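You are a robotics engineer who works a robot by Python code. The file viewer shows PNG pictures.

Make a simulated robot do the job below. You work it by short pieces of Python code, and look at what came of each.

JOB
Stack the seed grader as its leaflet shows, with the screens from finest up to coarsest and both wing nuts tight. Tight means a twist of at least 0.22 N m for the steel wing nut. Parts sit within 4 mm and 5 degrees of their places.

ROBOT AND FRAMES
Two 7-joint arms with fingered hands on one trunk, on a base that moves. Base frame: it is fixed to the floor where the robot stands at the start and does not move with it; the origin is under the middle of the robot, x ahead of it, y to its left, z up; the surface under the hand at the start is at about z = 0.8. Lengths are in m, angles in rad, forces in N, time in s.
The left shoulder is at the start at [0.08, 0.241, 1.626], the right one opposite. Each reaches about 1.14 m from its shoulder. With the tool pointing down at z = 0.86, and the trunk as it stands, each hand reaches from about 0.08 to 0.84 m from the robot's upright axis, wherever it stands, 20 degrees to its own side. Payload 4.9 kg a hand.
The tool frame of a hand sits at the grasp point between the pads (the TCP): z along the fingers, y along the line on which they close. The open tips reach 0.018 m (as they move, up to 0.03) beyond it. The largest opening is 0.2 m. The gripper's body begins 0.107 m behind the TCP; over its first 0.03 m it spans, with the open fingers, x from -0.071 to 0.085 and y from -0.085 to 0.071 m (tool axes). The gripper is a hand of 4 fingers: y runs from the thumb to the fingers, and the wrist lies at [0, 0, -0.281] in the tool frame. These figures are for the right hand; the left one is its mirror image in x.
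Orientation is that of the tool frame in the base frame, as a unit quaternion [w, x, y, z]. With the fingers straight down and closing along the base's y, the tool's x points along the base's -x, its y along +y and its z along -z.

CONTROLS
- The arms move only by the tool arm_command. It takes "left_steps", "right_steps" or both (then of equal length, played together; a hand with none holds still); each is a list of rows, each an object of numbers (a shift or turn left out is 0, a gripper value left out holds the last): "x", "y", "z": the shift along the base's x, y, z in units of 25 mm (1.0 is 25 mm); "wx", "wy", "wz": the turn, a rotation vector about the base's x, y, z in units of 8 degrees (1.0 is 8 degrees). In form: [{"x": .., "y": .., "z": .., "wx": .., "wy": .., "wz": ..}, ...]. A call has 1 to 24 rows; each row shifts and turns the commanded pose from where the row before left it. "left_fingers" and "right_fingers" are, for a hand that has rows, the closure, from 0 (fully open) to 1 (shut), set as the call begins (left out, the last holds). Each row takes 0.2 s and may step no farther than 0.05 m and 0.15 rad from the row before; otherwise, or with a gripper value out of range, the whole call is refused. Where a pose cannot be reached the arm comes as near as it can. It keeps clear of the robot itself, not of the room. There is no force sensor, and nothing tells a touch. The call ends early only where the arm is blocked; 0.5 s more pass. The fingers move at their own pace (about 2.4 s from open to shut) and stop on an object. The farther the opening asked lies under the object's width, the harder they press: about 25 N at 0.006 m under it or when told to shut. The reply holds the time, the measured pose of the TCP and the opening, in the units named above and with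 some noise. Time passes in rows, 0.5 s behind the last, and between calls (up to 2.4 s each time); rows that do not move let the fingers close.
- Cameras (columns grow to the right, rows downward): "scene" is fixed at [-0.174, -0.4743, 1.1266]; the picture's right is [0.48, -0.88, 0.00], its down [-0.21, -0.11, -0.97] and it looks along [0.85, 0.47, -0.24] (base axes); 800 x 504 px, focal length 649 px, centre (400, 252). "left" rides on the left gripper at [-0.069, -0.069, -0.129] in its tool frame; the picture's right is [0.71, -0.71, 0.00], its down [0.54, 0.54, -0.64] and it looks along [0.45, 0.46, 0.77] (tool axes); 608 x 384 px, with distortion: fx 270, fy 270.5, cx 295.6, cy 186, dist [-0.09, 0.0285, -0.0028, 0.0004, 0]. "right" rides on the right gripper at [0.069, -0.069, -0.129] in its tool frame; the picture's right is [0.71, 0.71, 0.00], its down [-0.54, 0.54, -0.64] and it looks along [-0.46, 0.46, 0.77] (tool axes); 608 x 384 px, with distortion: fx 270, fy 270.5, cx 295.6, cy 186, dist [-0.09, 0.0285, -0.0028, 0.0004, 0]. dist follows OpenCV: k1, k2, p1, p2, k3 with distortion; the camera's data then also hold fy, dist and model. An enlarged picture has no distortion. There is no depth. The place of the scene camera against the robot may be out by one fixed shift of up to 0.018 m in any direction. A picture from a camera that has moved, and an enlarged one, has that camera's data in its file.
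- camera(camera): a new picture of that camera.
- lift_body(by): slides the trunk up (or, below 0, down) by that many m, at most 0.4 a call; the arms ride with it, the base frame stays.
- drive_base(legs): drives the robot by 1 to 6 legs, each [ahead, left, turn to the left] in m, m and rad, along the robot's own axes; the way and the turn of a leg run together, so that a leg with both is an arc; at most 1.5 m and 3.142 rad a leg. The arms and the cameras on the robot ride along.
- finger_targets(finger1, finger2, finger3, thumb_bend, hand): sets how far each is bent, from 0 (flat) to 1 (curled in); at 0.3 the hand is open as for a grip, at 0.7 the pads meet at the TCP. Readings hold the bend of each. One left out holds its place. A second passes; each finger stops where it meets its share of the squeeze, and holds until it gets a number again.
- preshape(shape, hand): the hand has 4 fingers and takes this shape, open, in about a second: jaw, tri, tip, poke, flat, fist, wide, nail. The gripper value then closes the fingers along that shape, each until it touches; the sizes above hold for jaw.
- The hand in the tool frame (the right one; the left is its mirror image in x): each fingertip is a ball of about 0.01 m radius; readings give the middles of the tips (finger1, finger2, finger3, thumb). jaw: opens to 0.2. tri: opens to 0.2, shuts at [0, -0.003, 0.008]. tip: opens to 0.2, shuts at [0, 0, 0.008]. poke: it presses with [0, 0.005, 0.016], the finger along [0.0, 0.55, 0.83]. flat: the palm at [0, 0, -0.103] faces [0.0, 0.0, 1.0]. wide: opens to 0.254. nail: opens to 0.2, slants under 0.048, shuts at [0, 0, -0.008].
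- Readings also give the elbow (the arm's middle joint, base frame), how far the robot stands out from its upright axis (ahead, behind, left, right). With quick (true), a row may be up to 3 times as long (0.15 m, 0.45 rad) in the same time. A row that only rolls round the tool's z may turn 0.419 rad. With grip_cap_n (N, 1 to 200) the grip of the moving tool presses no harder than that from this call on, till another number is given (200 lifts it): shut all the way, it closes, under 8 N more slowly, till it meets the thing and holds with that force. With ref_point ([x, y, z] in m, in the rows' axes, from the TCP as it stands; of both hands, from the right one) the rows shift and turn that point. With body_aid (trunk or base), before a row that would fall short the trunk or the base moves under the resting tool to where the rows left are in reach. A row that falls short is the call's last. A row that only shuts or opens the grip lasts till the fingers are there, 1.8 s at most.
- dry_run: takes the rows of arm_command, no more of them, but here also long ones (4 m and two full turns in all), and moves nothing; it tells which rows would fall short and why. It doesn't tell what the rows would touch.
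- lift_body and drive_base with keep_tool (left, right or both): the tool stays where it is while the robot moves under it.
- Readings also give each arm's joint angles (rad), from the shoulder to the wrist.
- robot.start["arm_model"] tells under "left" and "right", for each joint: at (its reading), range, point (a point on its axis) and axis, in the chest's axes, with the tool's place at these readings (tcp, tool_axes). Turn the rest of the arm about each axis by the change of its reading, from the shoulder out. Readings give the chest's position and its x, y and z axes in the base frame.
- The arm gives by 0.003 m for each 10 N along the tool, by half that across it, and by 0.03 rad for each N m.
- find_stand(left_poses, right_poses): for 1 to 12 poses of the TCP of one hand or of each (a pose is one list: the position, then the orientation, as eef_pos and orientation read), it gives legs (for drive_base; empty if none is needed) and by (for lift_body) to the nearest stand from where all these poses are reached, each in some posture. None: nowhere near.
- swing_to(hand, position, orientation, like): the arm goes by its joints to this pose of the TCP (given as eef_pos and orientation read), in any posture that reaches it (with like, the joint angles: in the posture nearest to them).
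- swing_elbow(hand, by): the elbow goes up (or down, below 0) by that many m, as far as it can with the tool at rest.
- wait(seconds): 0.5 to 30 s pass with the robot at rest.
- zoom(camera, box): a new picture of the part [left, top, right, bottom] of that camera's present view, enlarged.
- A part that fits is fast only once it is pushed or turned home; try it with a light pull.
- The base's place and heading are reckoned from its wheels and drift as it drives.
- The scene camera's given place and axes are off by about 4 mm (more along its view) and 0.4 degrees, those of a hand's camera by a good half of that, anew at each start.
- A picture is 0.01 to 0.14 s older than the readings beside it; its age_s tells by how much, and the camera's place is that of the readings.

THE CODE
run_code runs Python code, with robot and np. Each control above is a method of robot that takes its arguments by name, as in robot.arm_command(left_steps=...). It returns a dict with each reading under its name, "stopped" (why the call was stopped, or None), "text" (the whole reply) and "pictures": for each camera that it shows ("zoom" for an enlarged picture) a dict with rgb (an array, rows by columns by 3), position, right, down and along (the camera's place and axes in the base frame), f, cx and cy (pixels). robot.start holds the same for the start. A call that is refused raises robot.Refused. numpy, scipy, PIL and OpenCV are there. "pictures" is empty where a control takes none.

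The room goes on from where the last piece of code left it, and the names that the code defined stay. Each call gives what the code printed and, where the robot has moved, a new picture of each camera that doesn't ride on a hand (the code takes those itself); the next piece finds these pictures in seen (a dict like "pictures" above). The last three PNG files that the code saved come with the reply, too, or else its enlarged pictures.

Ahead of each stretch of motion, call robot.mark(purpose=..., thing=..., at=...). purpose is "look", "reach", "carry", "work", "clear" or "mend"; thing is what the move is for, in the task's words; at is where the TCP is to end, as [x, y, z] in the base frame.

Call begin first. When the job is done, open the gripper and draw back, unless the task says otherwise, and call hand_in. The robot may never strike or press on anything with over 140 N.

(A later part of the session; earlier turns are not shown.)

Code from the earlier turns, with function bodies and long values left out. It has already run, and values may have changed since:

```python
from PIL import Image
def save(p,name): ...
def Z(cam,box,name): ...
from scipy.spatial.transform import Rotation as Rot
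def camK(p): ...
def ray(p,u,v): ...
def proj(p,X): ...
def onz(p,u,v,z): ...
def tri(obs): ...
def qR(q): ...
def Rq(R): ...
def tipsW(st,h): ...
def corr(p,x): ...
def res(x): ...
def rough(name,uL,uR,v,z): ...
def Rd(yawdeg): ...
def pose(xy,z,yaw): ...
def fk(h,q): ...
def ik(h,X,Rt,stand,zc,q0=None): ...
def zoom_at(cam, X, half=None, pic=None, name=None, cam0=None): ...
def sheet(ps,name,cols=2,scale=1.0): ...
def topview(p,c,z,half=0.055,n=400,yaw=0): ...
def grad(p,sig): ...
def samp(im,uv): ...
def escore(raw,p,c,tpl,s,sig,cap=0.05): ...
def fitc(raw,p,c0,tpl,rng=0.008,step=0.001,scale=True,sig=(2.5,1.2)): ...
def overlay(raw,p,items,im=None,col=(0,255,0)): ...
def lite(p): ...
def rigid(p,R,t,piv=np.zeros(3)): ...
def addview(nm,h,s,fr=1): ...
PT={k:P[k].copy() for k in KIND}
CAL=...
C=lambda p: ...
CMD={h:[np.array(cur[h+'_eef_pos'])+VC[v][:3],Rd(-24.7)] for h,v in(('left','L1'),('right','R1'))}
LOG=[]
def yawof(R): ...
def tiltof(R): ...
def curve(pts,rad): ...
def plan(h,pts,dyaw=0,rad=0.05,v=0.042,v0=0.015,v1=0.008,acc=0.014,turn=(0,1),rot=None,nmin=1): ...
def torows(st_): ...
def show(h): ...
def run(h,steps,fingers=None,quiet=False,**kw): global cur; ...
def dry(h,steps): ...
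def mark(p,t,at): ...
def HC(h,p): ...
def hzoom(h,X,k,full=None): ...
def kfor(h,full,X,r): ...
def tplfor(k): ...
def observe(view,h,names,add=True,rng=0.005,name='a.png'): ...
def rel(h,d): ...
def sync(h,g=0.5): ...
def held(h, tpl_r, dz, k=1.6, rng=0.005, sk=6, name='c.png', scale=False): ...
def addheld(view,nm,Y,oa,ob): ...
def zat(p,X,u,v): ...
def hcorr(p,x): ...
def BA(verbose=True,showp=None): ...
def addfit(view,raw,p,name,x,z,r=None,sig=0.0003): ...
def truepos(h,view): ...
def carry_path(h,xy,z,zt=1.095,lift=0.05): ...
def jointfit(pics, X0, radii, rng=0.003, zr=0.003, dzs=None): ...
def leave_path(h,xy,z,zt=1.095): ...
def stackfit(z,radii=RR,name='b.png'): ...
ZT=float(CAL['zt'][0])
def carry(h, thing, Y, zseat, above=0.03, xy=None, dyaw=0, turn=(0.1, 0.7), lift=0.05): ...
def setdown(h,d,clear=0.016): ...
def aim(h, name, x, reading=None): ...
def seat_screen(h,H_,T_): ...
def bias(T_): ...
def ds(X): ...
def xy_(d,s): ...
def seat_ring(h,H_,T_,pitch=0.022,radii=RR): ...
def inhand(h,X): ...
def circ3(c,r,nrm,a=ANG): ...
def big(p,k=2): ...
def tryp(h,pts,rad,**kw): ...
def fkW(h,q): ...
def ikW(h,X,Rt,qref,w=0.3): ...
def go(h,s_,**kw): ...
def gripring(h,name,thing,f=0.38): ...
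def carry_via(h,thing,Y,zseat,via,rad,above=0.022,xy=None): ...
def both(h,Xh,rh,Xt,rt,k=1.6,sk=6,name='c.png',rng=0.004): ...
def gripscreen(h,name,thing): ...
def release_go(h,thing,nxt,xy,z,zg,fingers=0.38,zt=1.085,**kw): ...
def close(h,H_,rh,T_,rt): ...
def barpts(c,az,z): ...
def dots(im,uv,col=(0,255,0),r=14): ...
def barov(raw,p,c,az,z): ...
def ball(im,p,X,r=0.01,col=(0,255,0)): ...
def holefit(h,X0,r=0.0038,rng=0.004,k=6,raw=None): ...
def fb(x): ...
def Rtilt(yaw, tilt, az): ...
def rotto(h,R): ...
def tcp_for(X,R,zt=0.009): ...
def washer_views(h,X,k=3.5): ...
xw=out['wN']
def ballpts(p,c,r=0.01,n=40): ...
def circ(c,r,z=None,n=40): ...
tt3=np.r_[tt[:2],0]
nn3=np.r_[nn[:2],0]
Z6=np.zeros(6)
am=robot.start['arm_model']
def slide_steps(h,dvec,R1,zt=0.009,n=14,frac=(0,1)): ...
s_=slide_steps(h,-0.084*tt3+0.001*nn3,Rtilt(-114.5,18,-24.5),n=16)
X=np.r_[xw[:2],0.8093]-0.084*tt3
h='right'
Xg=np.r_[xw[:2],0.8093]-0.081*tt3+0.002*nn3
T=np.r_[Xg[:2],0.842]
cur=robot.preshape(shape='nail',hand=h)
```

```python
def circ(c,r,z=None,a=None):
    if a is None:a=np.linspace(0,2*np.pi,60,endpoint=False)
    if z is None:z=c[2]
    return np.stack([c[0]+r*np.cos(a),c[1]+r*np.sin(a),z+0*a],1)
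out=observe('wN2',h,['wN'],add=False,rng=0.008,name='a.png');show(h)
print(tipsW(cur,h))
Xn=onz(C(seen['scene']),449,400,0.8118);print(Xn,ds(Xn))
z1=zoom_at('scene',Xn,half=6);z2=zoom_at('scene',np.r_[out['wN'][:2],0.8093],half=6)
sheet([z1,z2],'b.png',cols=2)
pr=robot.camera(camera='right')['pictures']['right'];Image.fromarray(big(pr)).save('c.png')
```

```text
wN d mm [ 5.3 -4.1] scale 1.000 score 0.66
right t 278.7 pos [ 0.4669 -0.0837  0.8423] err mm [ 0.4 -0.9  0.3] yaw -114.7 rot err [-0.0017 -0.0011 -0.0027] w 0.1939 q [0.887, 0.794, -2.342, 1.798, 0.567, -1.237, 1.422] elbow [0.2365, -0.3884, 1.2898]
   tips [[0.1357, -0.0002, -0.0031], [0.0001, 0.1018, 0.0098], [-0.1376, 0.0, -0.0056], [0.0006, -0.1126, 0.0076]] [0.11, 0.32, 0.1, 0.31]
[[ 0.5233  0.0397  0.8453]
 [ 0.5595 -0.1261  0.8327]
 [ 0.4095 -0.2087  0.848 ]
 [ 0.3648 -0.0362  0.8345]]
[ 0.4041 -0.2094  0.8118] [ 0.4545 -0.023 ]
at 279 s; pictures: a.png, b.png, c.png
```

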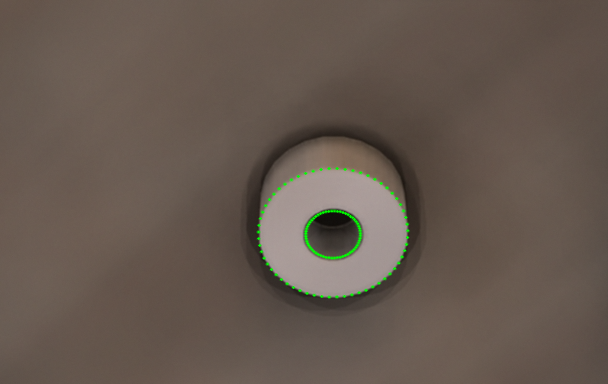

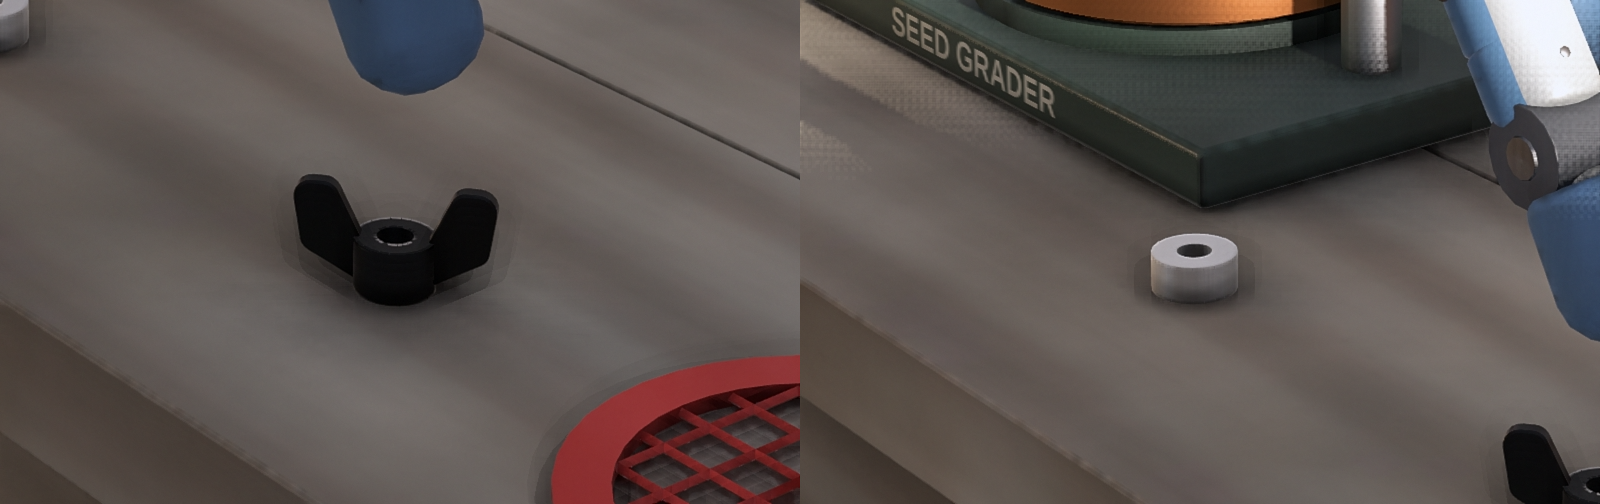

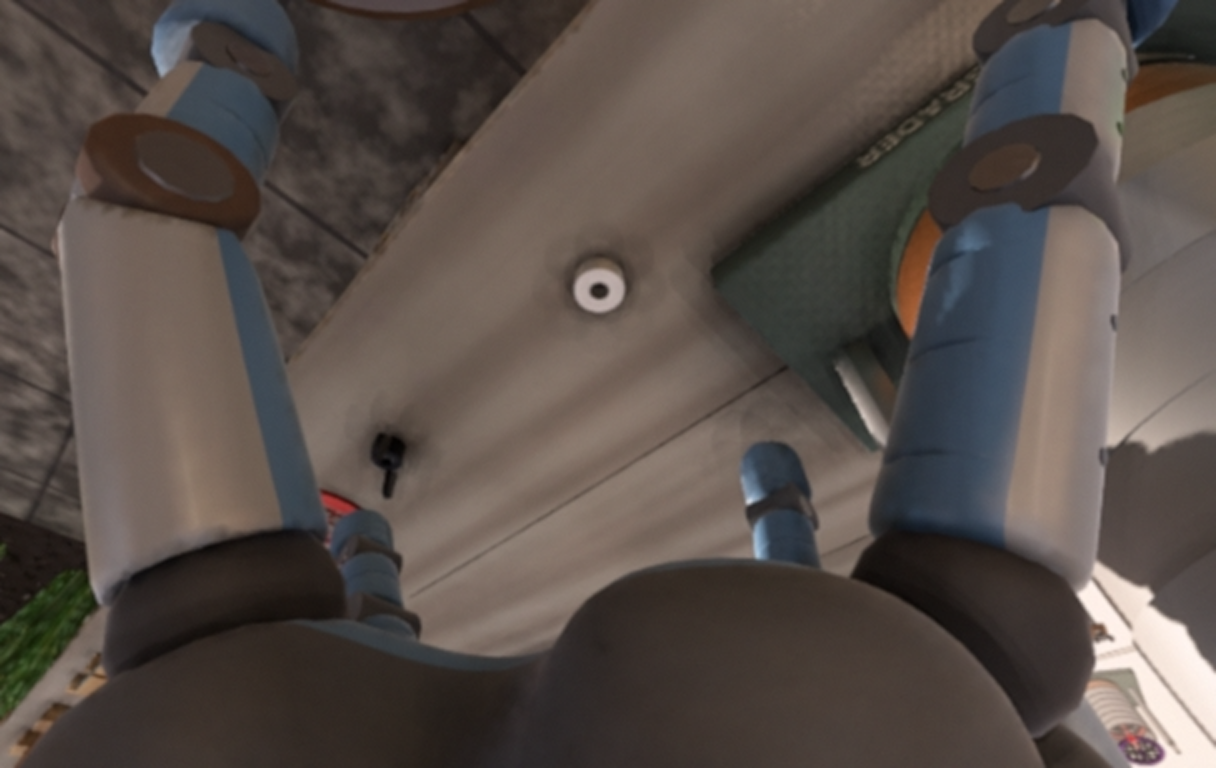

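```python
PT['wN'][:2]=out['wN'][:2];print(ds(PT['wN']))
def go2(sl,sr,lf=None,rf=None,**kw):
    global cur
    n=max(len(sl),len(sr));sl=list(sl)+[Z6]*(n-len(sl));sr=list(sr)+[Z6]*(n-len(sr));assert n<=24
    t=robot.dry_run(left_steps=torows(sl),right_steps=torows(sr))['text']
    if 'fall short' in t: print(t);raise RuntimeError('reach')
    a=dict(left_steps=torows(sl),right_steps=torows(sr))
    if lf is not None:a['left_fingers']=float(lf)
    if rf is not None:a['right_fingers']=float(rf)
    r=robot.arm_command(**a,**kw);cur=r
    for hh,ch in (('left',sl),('right',sr)):
        for s in ch:CMD[hh][0]=CMD[hh][0]+s[:3];CMD[hh][1]=Rot.from_rotvec(s[3:]).as_matrix()@CMD[hh][1]
        LOG.append((hh,CMD[hh][0].copy(),CMD[hh][1].copy(),{k:v for k,v in r.items() if k!='pictures'}))
    if r['stopped']: print('STOPPED',r['stopped'],r['text']);raise RuntimeError('stopped')
    show('left');show('right');return r
outL=observe('wF2','left',['wF'],add=False,name='c.png')
aim('left','wF',outL['wF']);aim('right','wN',out['wN'])
print(CMD['left'][0],CMD['right'][0],PT['wF'])
TL=np.r_[PT['wF'][:2],ZT+0.0045];mark('reach','spacer',TL)
sl=plan('left',[np.r_[PT['wF'][:2],0.820],TL],rad=0.004,v=0.006,v0=0.004,v1=0.002,acc=0.002)
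sr=plan('right',[np.r_[PT['wN'][:2],0.840]],v=0.003,v0=0.003,v1=0.002)
go2(sl,sr,rf=0.85,grip_cap_n=200)
washer_views('left',PT['wF']);
```

```text
[0.4653 0.1166]
wF d mm [0.  2.5] scale 1.000 score 0.53
[0.8779 0.2551 0.8298] [ 0.4669 -0.0837  0.8421] [0.8793 0.2583 0.8093]
left t 280.2 pos [0.8804 0.2624 0.8069] err mm [1.1 4.1 1. ] yaw -160.1 rot err [-0.0003  0.002   0.0021] w 0.0294 q [1.068, 0.838, -1.911, 1.155, 0.939, -1.049, -0.4] elbow [0.6183, 0.4919, 1.3156]
   tips [[-0.1456, 0.0002, -0.014], [-0.0002, 0.0252, -0.0079], [0.1465, 0.0004, -0.0136], [-0.0003, -0.0248, -0.0085]] [0.0, 0.7, 0.0, 0.59]
right t 280.2 pos [ 0.4711 -0.0855  0.8415] err mm [-0.7  1.4  1.5] yaw -114.7 rot err [-0.0017 -0.0011 -0.0027] w 0.1199 q [0.883, 0.794, -2.332, 1.787, 0.574, -1.232, 1.412] elbow [0.2365, -0.3869, 1.291]
   tips [[0.1398, -0.0008, -0.0076], [0.0007, 0.0637, 0.008], [-0.1449, -0.0003, -0.0113], [-0.0005, -0.0757, 0.0084]] [0.0, 0.48, 0.0, 0.43]
[[0.7436 0.2126 0.8212]
 [0.8888 0.2386 0.8148]
 [1.0183 0.3119 0.8202]
 [0.8717 0.2856 0.8154]]
at 282 s; pictures: scene, c.png, b.png, a.png
```

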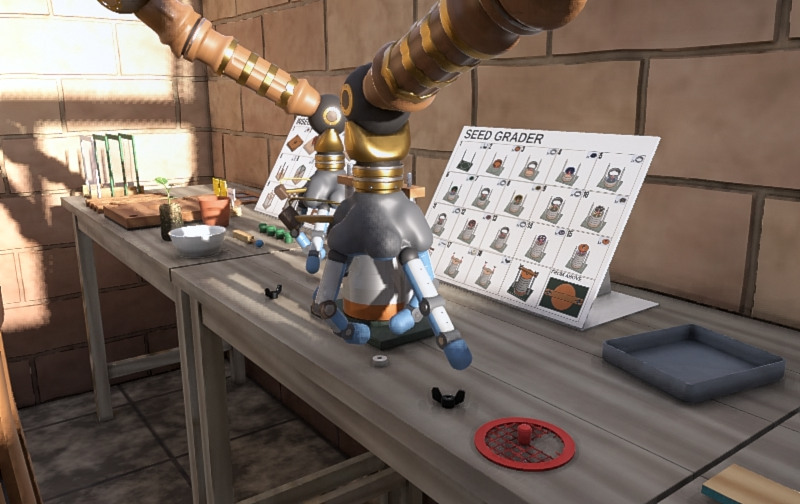

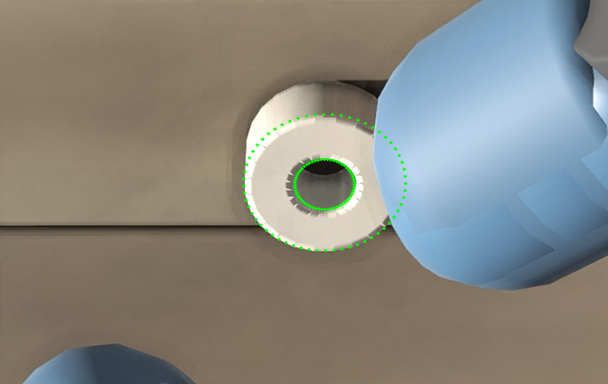

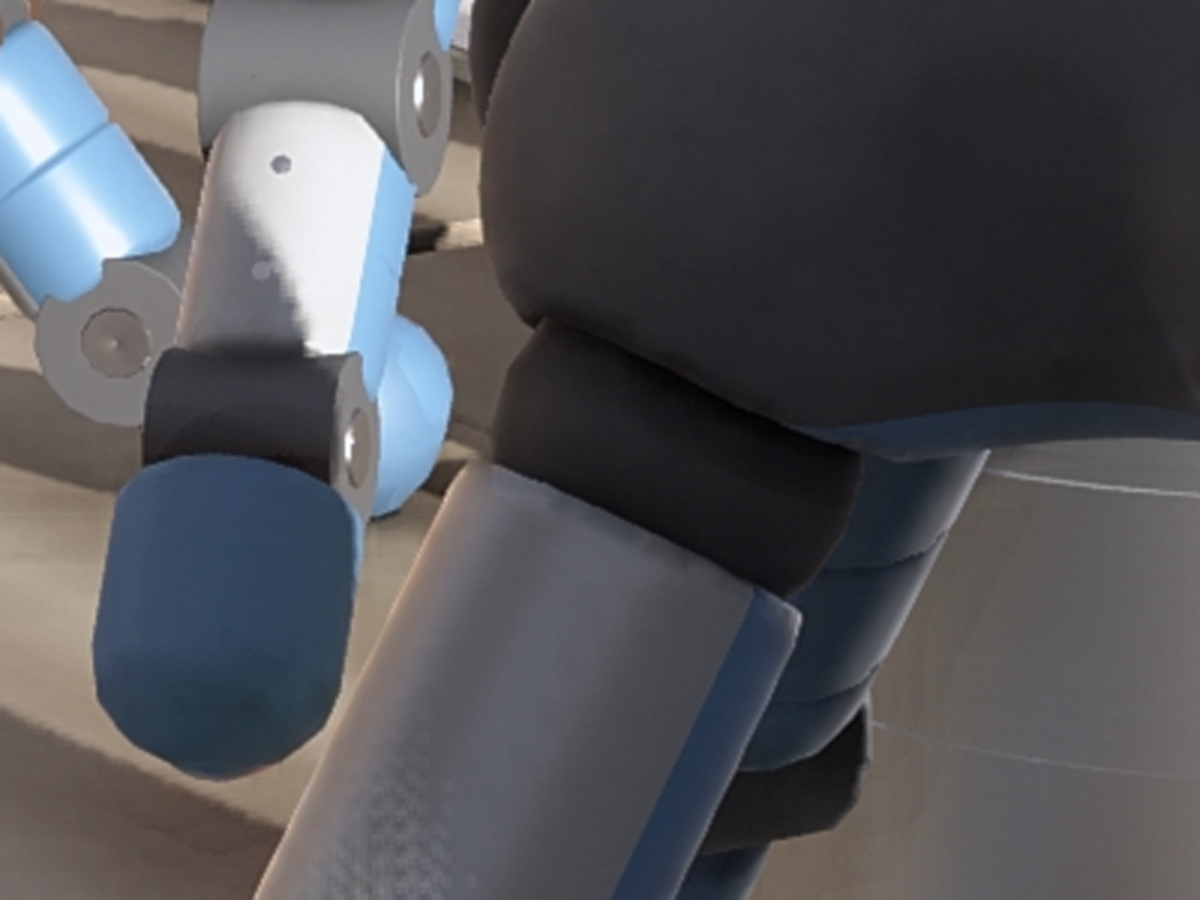

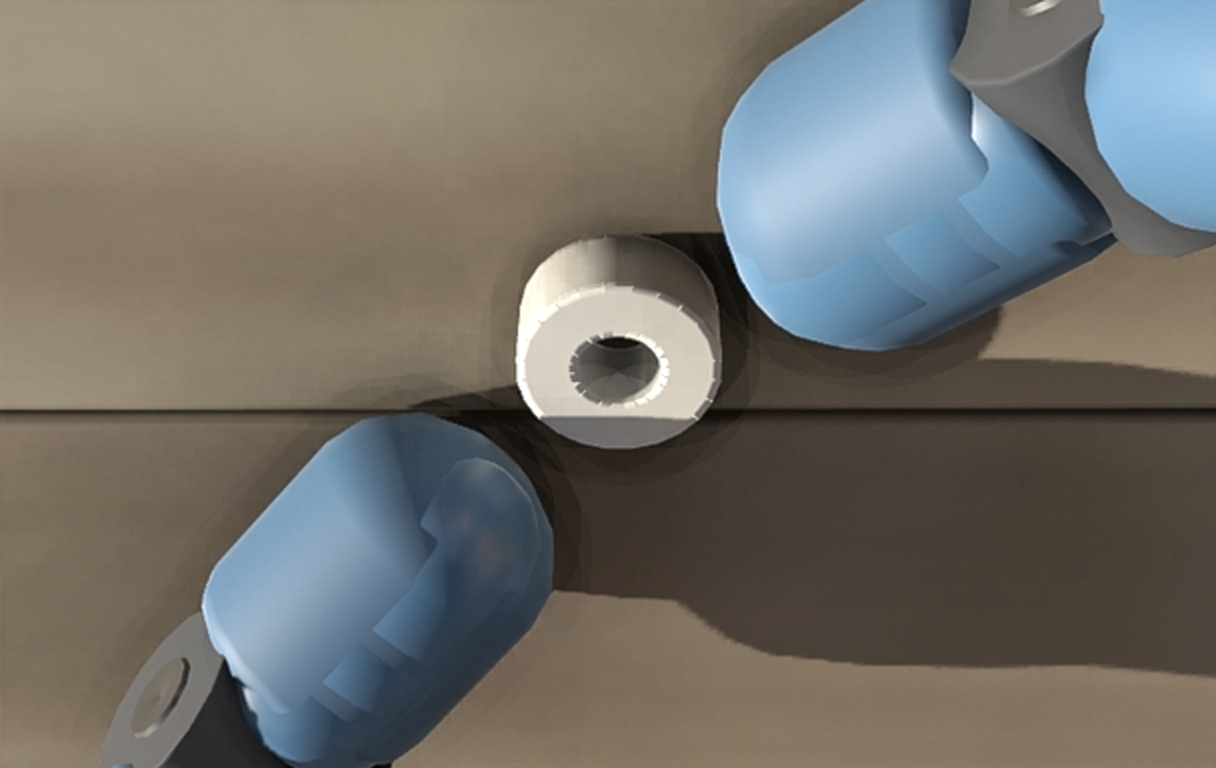

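```python
def intool(h,X,st=None):
    st=st or cur;return (np.array(X)-np.array(st[h+'_eef_pos']))@qR(st[h+'_orientation'])
o=observe('wF3','left',['wF'],add=False,name='c.png');X=np.r_[o['wF'][:2],0.8093]
print('spacer top in tool',np.round(intool('left',X)*1000,1))
a=hzoom('left',X,3.5);p=HC('left',a);im=np.asarray(a['rgb']).astype(np.uint8).copy()
tw=tipsW(cur,'left')
for i in (1,3): dots(im,ballpts(p,tw[i]),(255,0,0),14)
dots(im,proj(p,circ(X,0.009)),(0,255,0),10)
Image.fromarray(big(im)).save('a.png')
twr=tipsW(cur,'right');pg=zoom_at('scene',np.r_[PT['wN'][:2],0.835],half=6);save(pg,'b.png')
```

```text
wF d mm [-1.1  1.5] scale 1.000 score 0.59
spacer top in tool [-2.9  1.7 -2.4]
at 282 s; pictures: c.png, a.png, b.png
```

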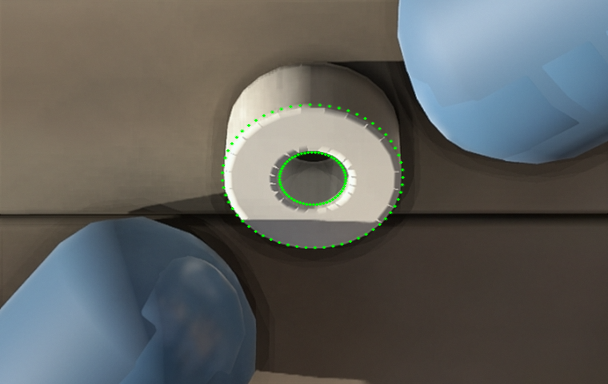

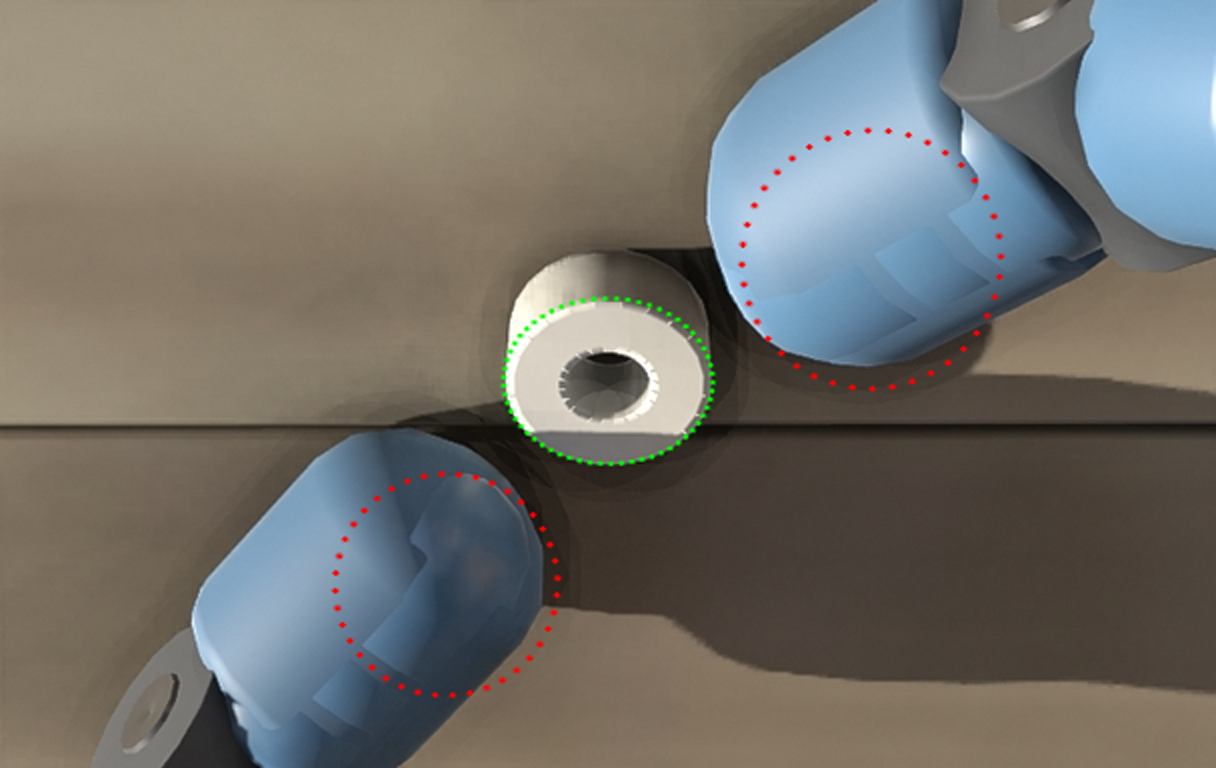

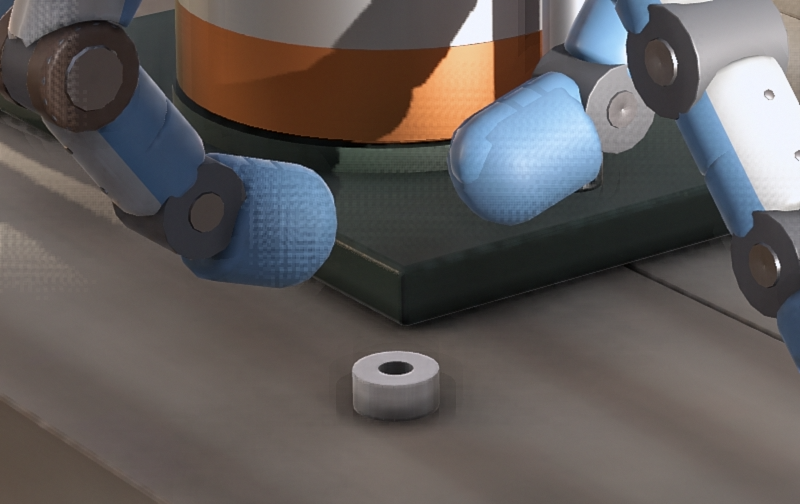

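```python
h='left';R=CMD[h][1]
dv=R@np.array([-0.002,0.002,0])+np.array([0,0,-0.003])
go(h,[np.r_[dv/2,0,0,0]]*2)
o=observe('wF4','left',['wF'],add=False,name='c.png');X=np.r_[o['wF'][:2],0.8093]
print('spacer top in tool',np.round(intool('left',X)*1000,1))
a=hzoom('left',X,3.5);Image.fromarray(big(a)).save('a.png');show('right')
```

```text
left t 282.6 pos [0.8785 0.2584 0.8025] err mm [ 0.4  2.6 -0.4] yaw -160.1 rot err [-0.0003  0.002   0.0021] w 0.0294 q [1.061, 0.833, -1.911, 1.148, 0.935, -1.045, -0.396] elbow [0.6173, 0.489, 1.3173]
   tips [[-0.1456, 0.0002, -0.014], [-0.0002, 0.0252, -0.0079], [0.1465, 0.0004, -0.0136], [-0.0003, -0.0248, -0.0085]] [0.0, 0.7, 0.0, 0.59]
wF d mm [0.8 1.5] scale 1.000 score 0.59
spacer top in tool [ 2.  -0.8 -6.8]
right t 282.6 pos [ 0.4711 -0.0856  0.8414] err mm [-0.7  1.3  1.4] yaw -114.7 rot err [-0.0017 -0.0011 -0.0027] w 0.0288 q [0.883, 0.794, -2.332, 1.787, 0.574, -1.232, 1.412] elbow [0.2365, -0.3869, 1.291]
   tips [[0.1462, 0.0001, -0.0131], [-0.0002, 0.0241, -0.0086], [-0.1425, 0.0001, -0.011], [0.0, -0.0243, -0.0078]] [0.0, 0.7, 0.0, 0.59]
at 283 s; pictures: scene, c.png, a.png
```

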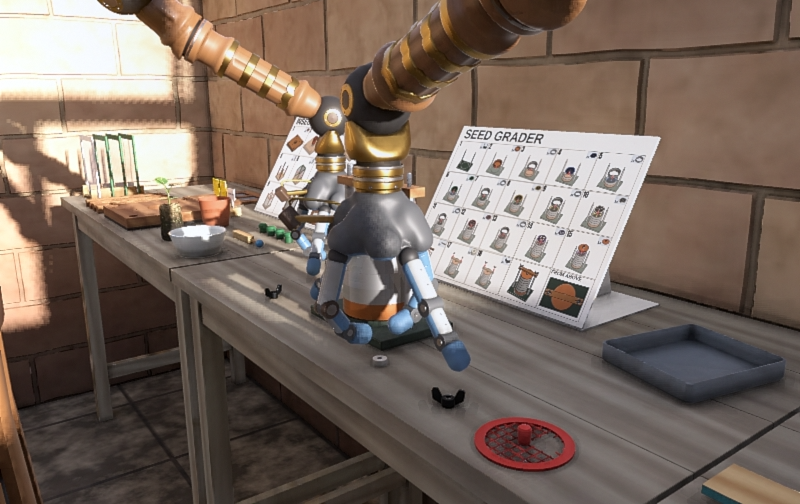

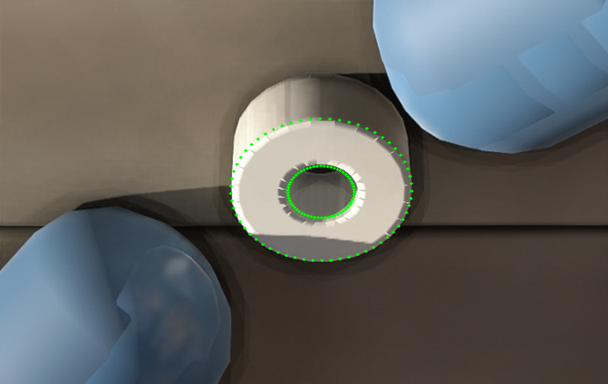

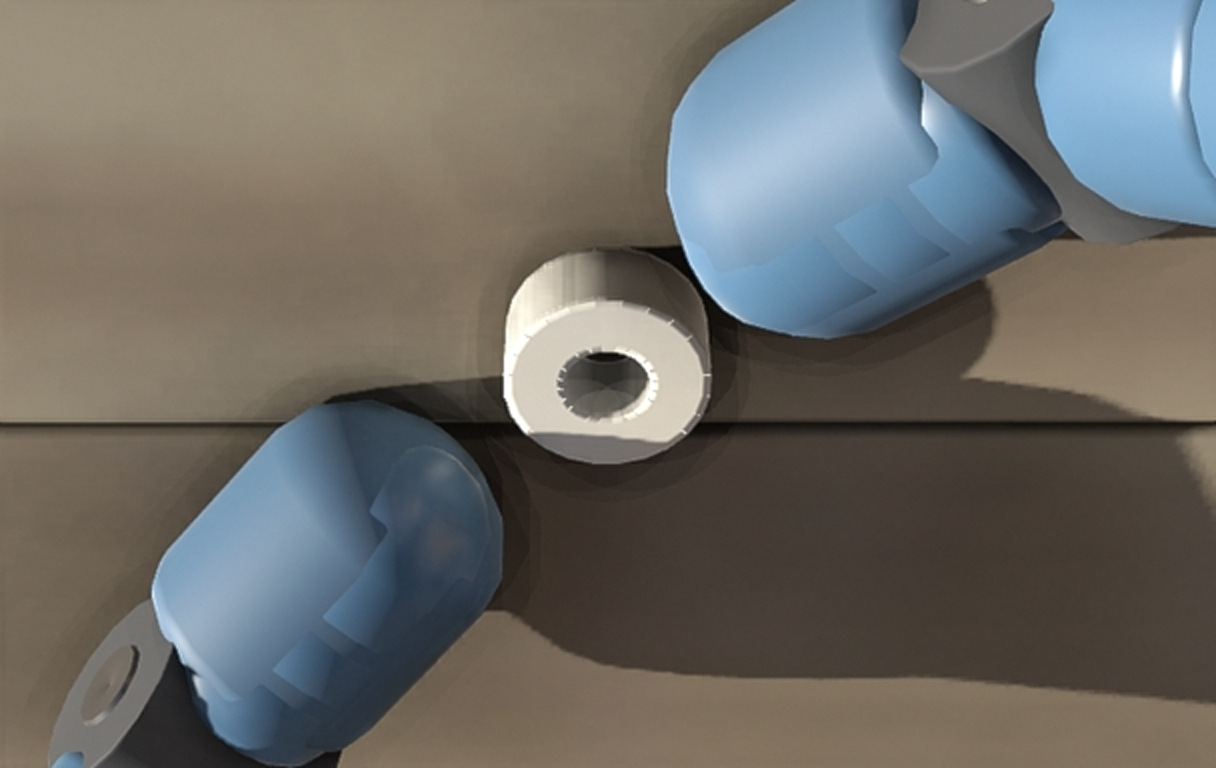

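```python
cur=robot.wait(seconds=0.5);show('left')
o=observe('wF4','left',['wF'],add=False,name='c.png');X=np.r_[o['wF'][:2],0.8093]
print('spacer top in tool',np.round(intool('left',X)*1000,1))
full=robot.camera(camera='left')['pictures']['left'];print(full['position'],full.get('age_s'))
print(CAL)
```

```text
left t 283.1 pos [0.8785 0.2585 0.8025] err mm [ 0.4  2.7 -0.4] yaw -160.1 rot err [-0.0003  0.002   0.0021] w 0.0294 q [1.061, 0.833, -1.911, 1.148, 0.935, -1.045, -0.396] elbow [0.6173, 0.489, 1.3173]
   tips [[-0.1456, 0.0002, -0.014], [-0.0002, 0.0252, -0.0079], [0.1465, 0.0004, -0.0136], [-0.0003, -0.0248, -0.0085]] [0.0, 0.7, 0.0, 0.59]
wF d mm [0.7 1.5] scale 1.000 score 0.59
spacer top in tool [ 1.9 -0.8 -6.8]
[0.7893 0.2997 0.934 ] 0.05
{'S': array([-0.0008,  0.01  ,  0.0007,  0.0025,  0.0032, -0.0086]), 'left': array([ 0.0008, -0.0001, -0.0016, -0.0011,  0.0003,  0.0002,  0.0016]), 'right': array([ 0.0003,  0.0023, -0.0028, -0.0019, -0.0015, -0.0008,  0.0004]), 'T0': array([-0.0008, -0.0004, -0.005 ]), 'zt': array([0.8014]), 'rs': array([1.0036, 0.9947]), 'hk': array([-0.    , -0.0001, -0.0004, -0.0002, -0.0001,  0.0015,  0.0004])}
at 283 s; pictures: scene, c.png
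```

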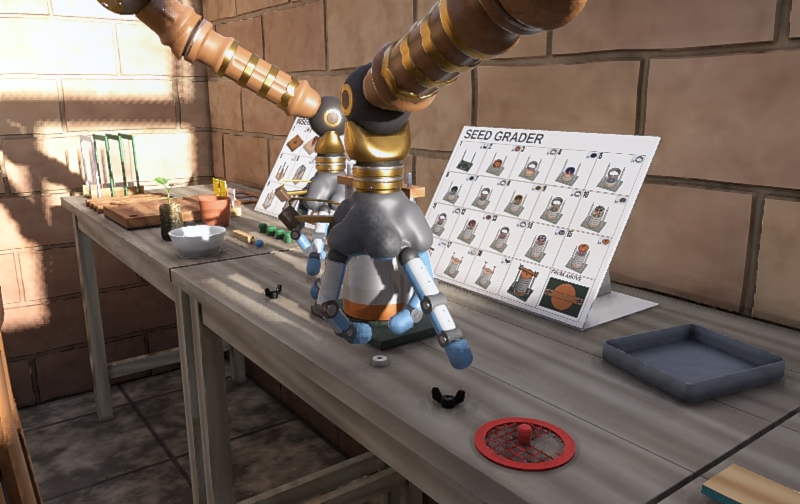

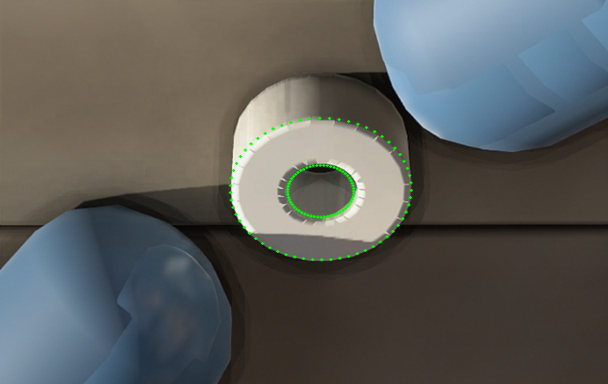

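```python
def depthfit(h,X,r=0.009,k=5,name=None,ang=None):
    raw=hzoom(h,X,k);p=HC(h,raw)
    tpl=[(r,X[2])] if ang is None else [(r,X[2],ang)]
    x,sc=fitc(raw,p,X,tpl,rng=0.002,step=0.0005,scale=True,sig=(2.0,1.2))
    o=np.array(p['position']);P=o+(np.r_[x[:2],X[2]]-o)/x[2]
    if name: Image.fromarray(big(overlay(raw,p,[(x,r*x[2],X[2])]))).save(name)
    return P,x[2],sc
print(tplfor('wF'))
P,s_,sc=depthfit('left',X,name='a.png');print(P,s_,sc,np.round(intool('left',P)*1000,1))
P,s_,sc=depthfit('right',PT['wN'],name='b.png');print(P,s_,sc,np.round(intool('right',P)*1000,1))
```

```text
[(0.009, np.float64(0.8093090334967754)), (0.0033, np.float64(0.8093090334967754))]
[0.8803 0.2597 0.8091] 0.9986687129594606 0.657826747174804 [ 2.1 -0.5 -6.6]
[ 0.4721 -0.0862  0.8072] 0.9872048299559671 0.5900379049311066 [-0.2  1.1 34.3]
at 283 s; pictures: a.png, b.png
```

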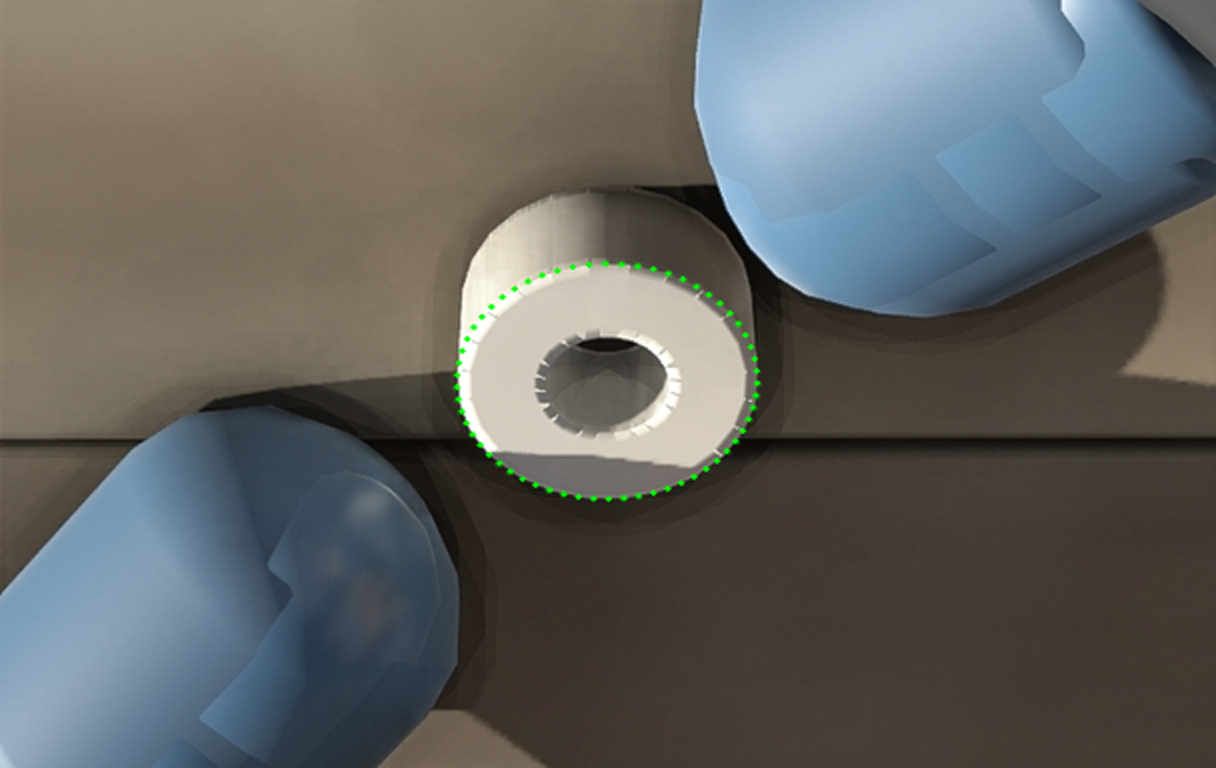

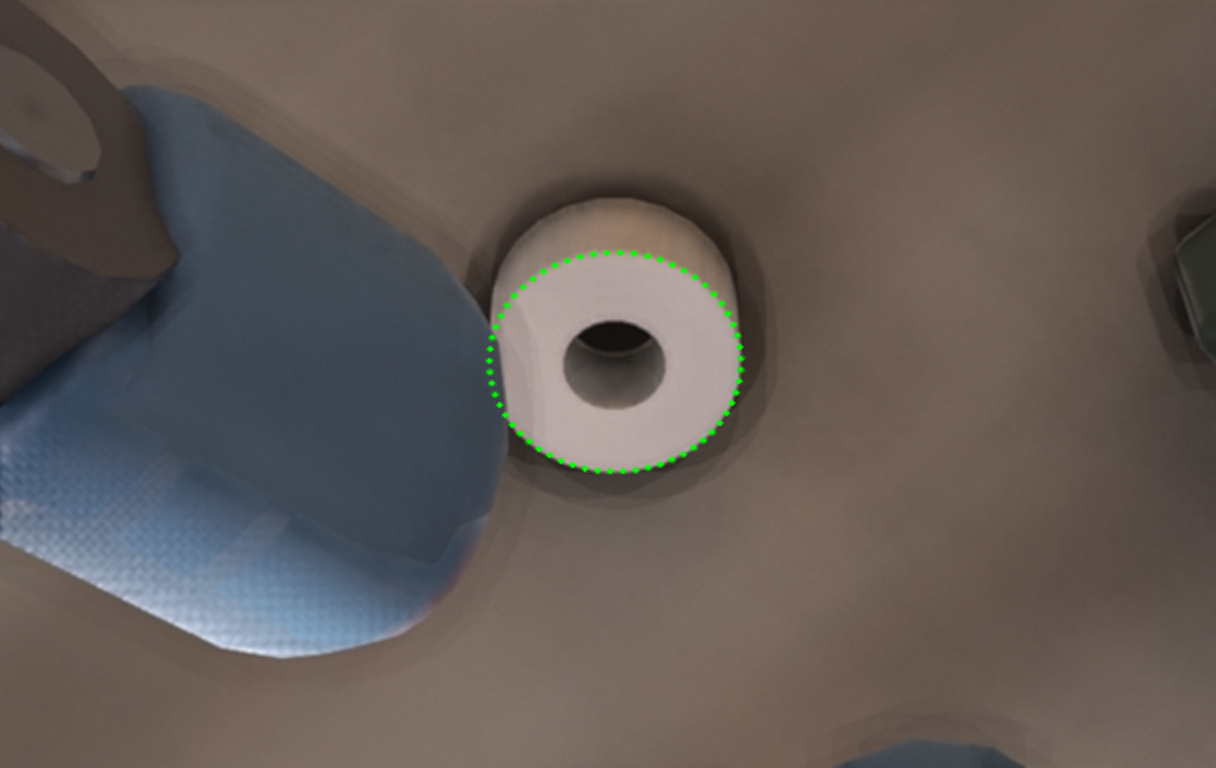

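```python
h='left'
mark('reach','spacer',CMD[h][0])
run(h,[Z6],fingers=1.0,grip_cap_n=5)
a0=hzoom(h,X,3.5);Image.fromarray(big(a0)).save('a.png')
```

```text
left t 284.6 pos [0.8784 0.2583 0.8035] err mm [0.3 2.5 0.6] yaw -160.1 rot err [-0.0003  0.002   0.0021] w 0.0101 q [1.063, 0.833, -1.911, 1.152, 0.935, -1.047, -0.394] elbow [0.6175, 0.4923, 1.3135]
   tips [[-0.1352, 0.0007, -0.0037], [-0.0001, 0.0157, -0.0071], [0.1344, -0.0014, -0.0054], [0.0006, -0.0153, -0.0065]] [0.12, 0.73, 0.12, 0.63]
at 285 s; pictures: scene, a.png
```

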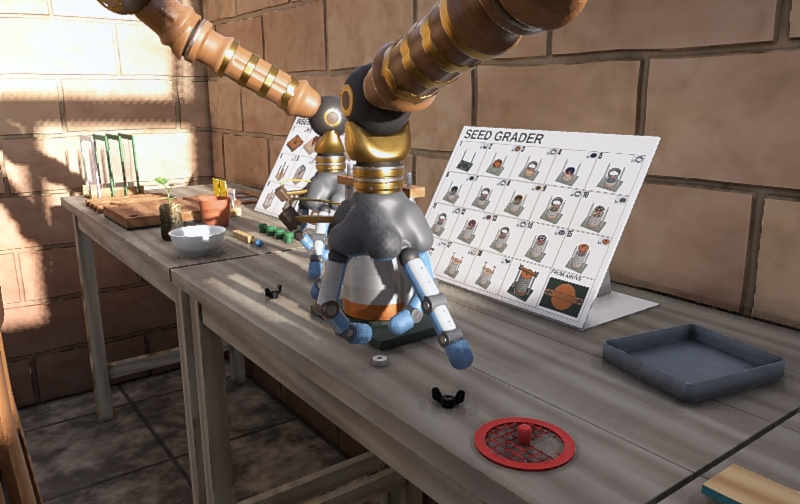

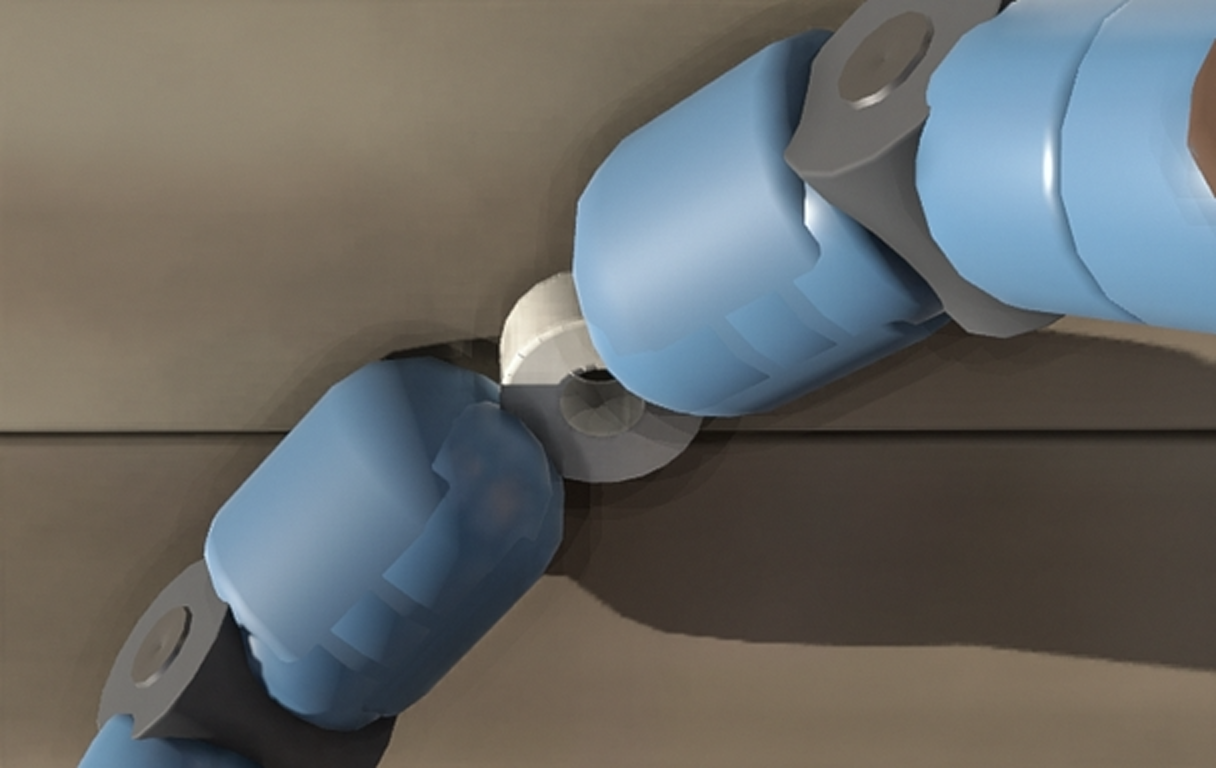

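```python
mark('carry','spacer',rel(h,[0,0,0.02]))
go(h,[np.r_[0,0,0.004,0,0,0]]+[np.r_[0,0,0.008,0,0,0]]*2)
a1=hzoom(h,X+[0,0,0.02],3.5);Image.fromarray(big(a1)).save('a.png')
```

```text
left t 285.7 pos [0.8786 0.259  0.823 ] err mm [0.5 3.2 0.1] yaw -160.1 rot err [-0.0003  0.002   0.0021] w 0.01 q [1.089, 0.86, -1.927, 1.216, 0.937, -1.075, -0.367] elbow [0.6172, 0.5005, 1.3255]
   tips [[-0.1274, 0.0006, 0.0003], [-0.0002, 0.0149, -0.007], [0.1288, -0.0007, 0.0001], [0.0006, -0.0153, -0.0065]] [0.18, 0.73, 0.18, 0.63]
at 286 s; pictures: scene, a.png
```

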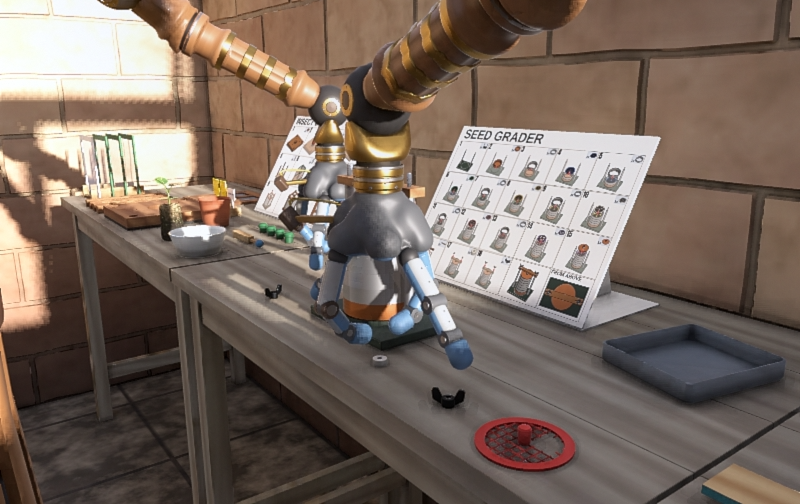

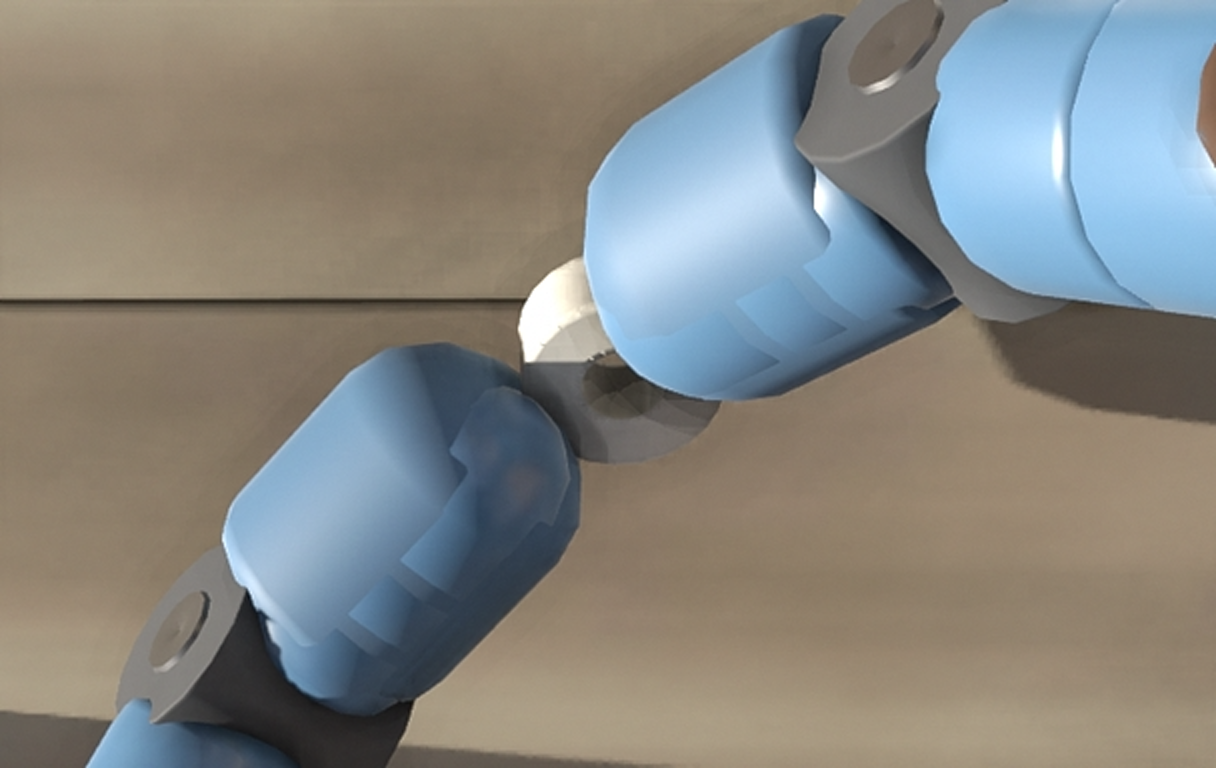

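```python
h='right'
o=observe('wN3',h,['wN'],add=False,name='c.png');aim(h,'wN',o['wN'])
T=np.r_[PT['wN'][:2],ZT+0.005];mark('reach','spacer',np.r_[PT['wN'][:2],ZT+0.002])
go(h,plan(h,[np.r_[PT['wN'][:2],0.825],T],dyaw=9,turn=(0,0.5),rad=0.004,v=0.008,v0=0.004,v1=0.002,acc=0.002))
o=observe('wN4',h,['wN'],add=False,name='c.png');X=np.r_[o['wN'][:2],0.8093]
print('spacer top in tool',np.round(intool(h,X)*1000,1))
P,s_,sc=depthfit(h,X,k=3.5,name='a.png');print(P,s_,sc,np.round(intool(h,P)*1000,1))
pg=zoom_at('scene',np.r_[PT['wN'][:2],0.815],half=6);Image.fromarray(big(np.asarray(pg['rgb'])[102:402,150:650],2.5)).save('b.png');show('left')
```

```text
wN d mm [-0.2  1.8] scale 1.000 score 0.60
right t 287.3 pos [ 0.4735 -0.0845  0.8064] err mm [ 1.7  2.4 -0. ] yaw -105.4 rot err [ 0.0024 -0.0032  0.0011] w 0.0294 q [0.812, 0.794, -2.354, 1.686, 0.585, -1.134, 1.285] elbow [0.2596, -0.3785, 1.2918]
   tips [[0.1462, 0.0001, -0.0131], [-0.0002, 0.0241, -0.0086], [-0.1456, 0.0001, -0.0122], [0.0, -0.0243, -0.0078]] [0.0, 0.7, 0.0, 0.59]
wN d mm [ 0.  -0.1] scale 1.000 score 0.61
spacer top in tool [-2.8 -1.  -2.9]
[ 0.4719 -0.0871  0.8092] 0.9992713769509806 0.7067965606106908 [-2.9 -0.9 -2.8]
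left t 287.3 pos [0.8786 0.2589 0.8212] err mm [ 0.5  3.1 -1.7] yaw -160.1 rot err [-0.0003  0.002   0.0021] w 0.0095 q [1.089, 0.859, -1.927, 1.213, 0.939, -1.073, -0.37] elbow [0.6176, 0.5027, 1.3221]
   tips [[-0.1313, -0.0001, -0.0018], [-0.0002, 0.0149, -0.007], [0.1303, -0.0001, -0.0016], [0.0006, -0.0153, -0.0065]] [0.15, 0.73, 0.16, 0.63]
at 287 s; pictures: scene, c.png, a.png, b.png
```

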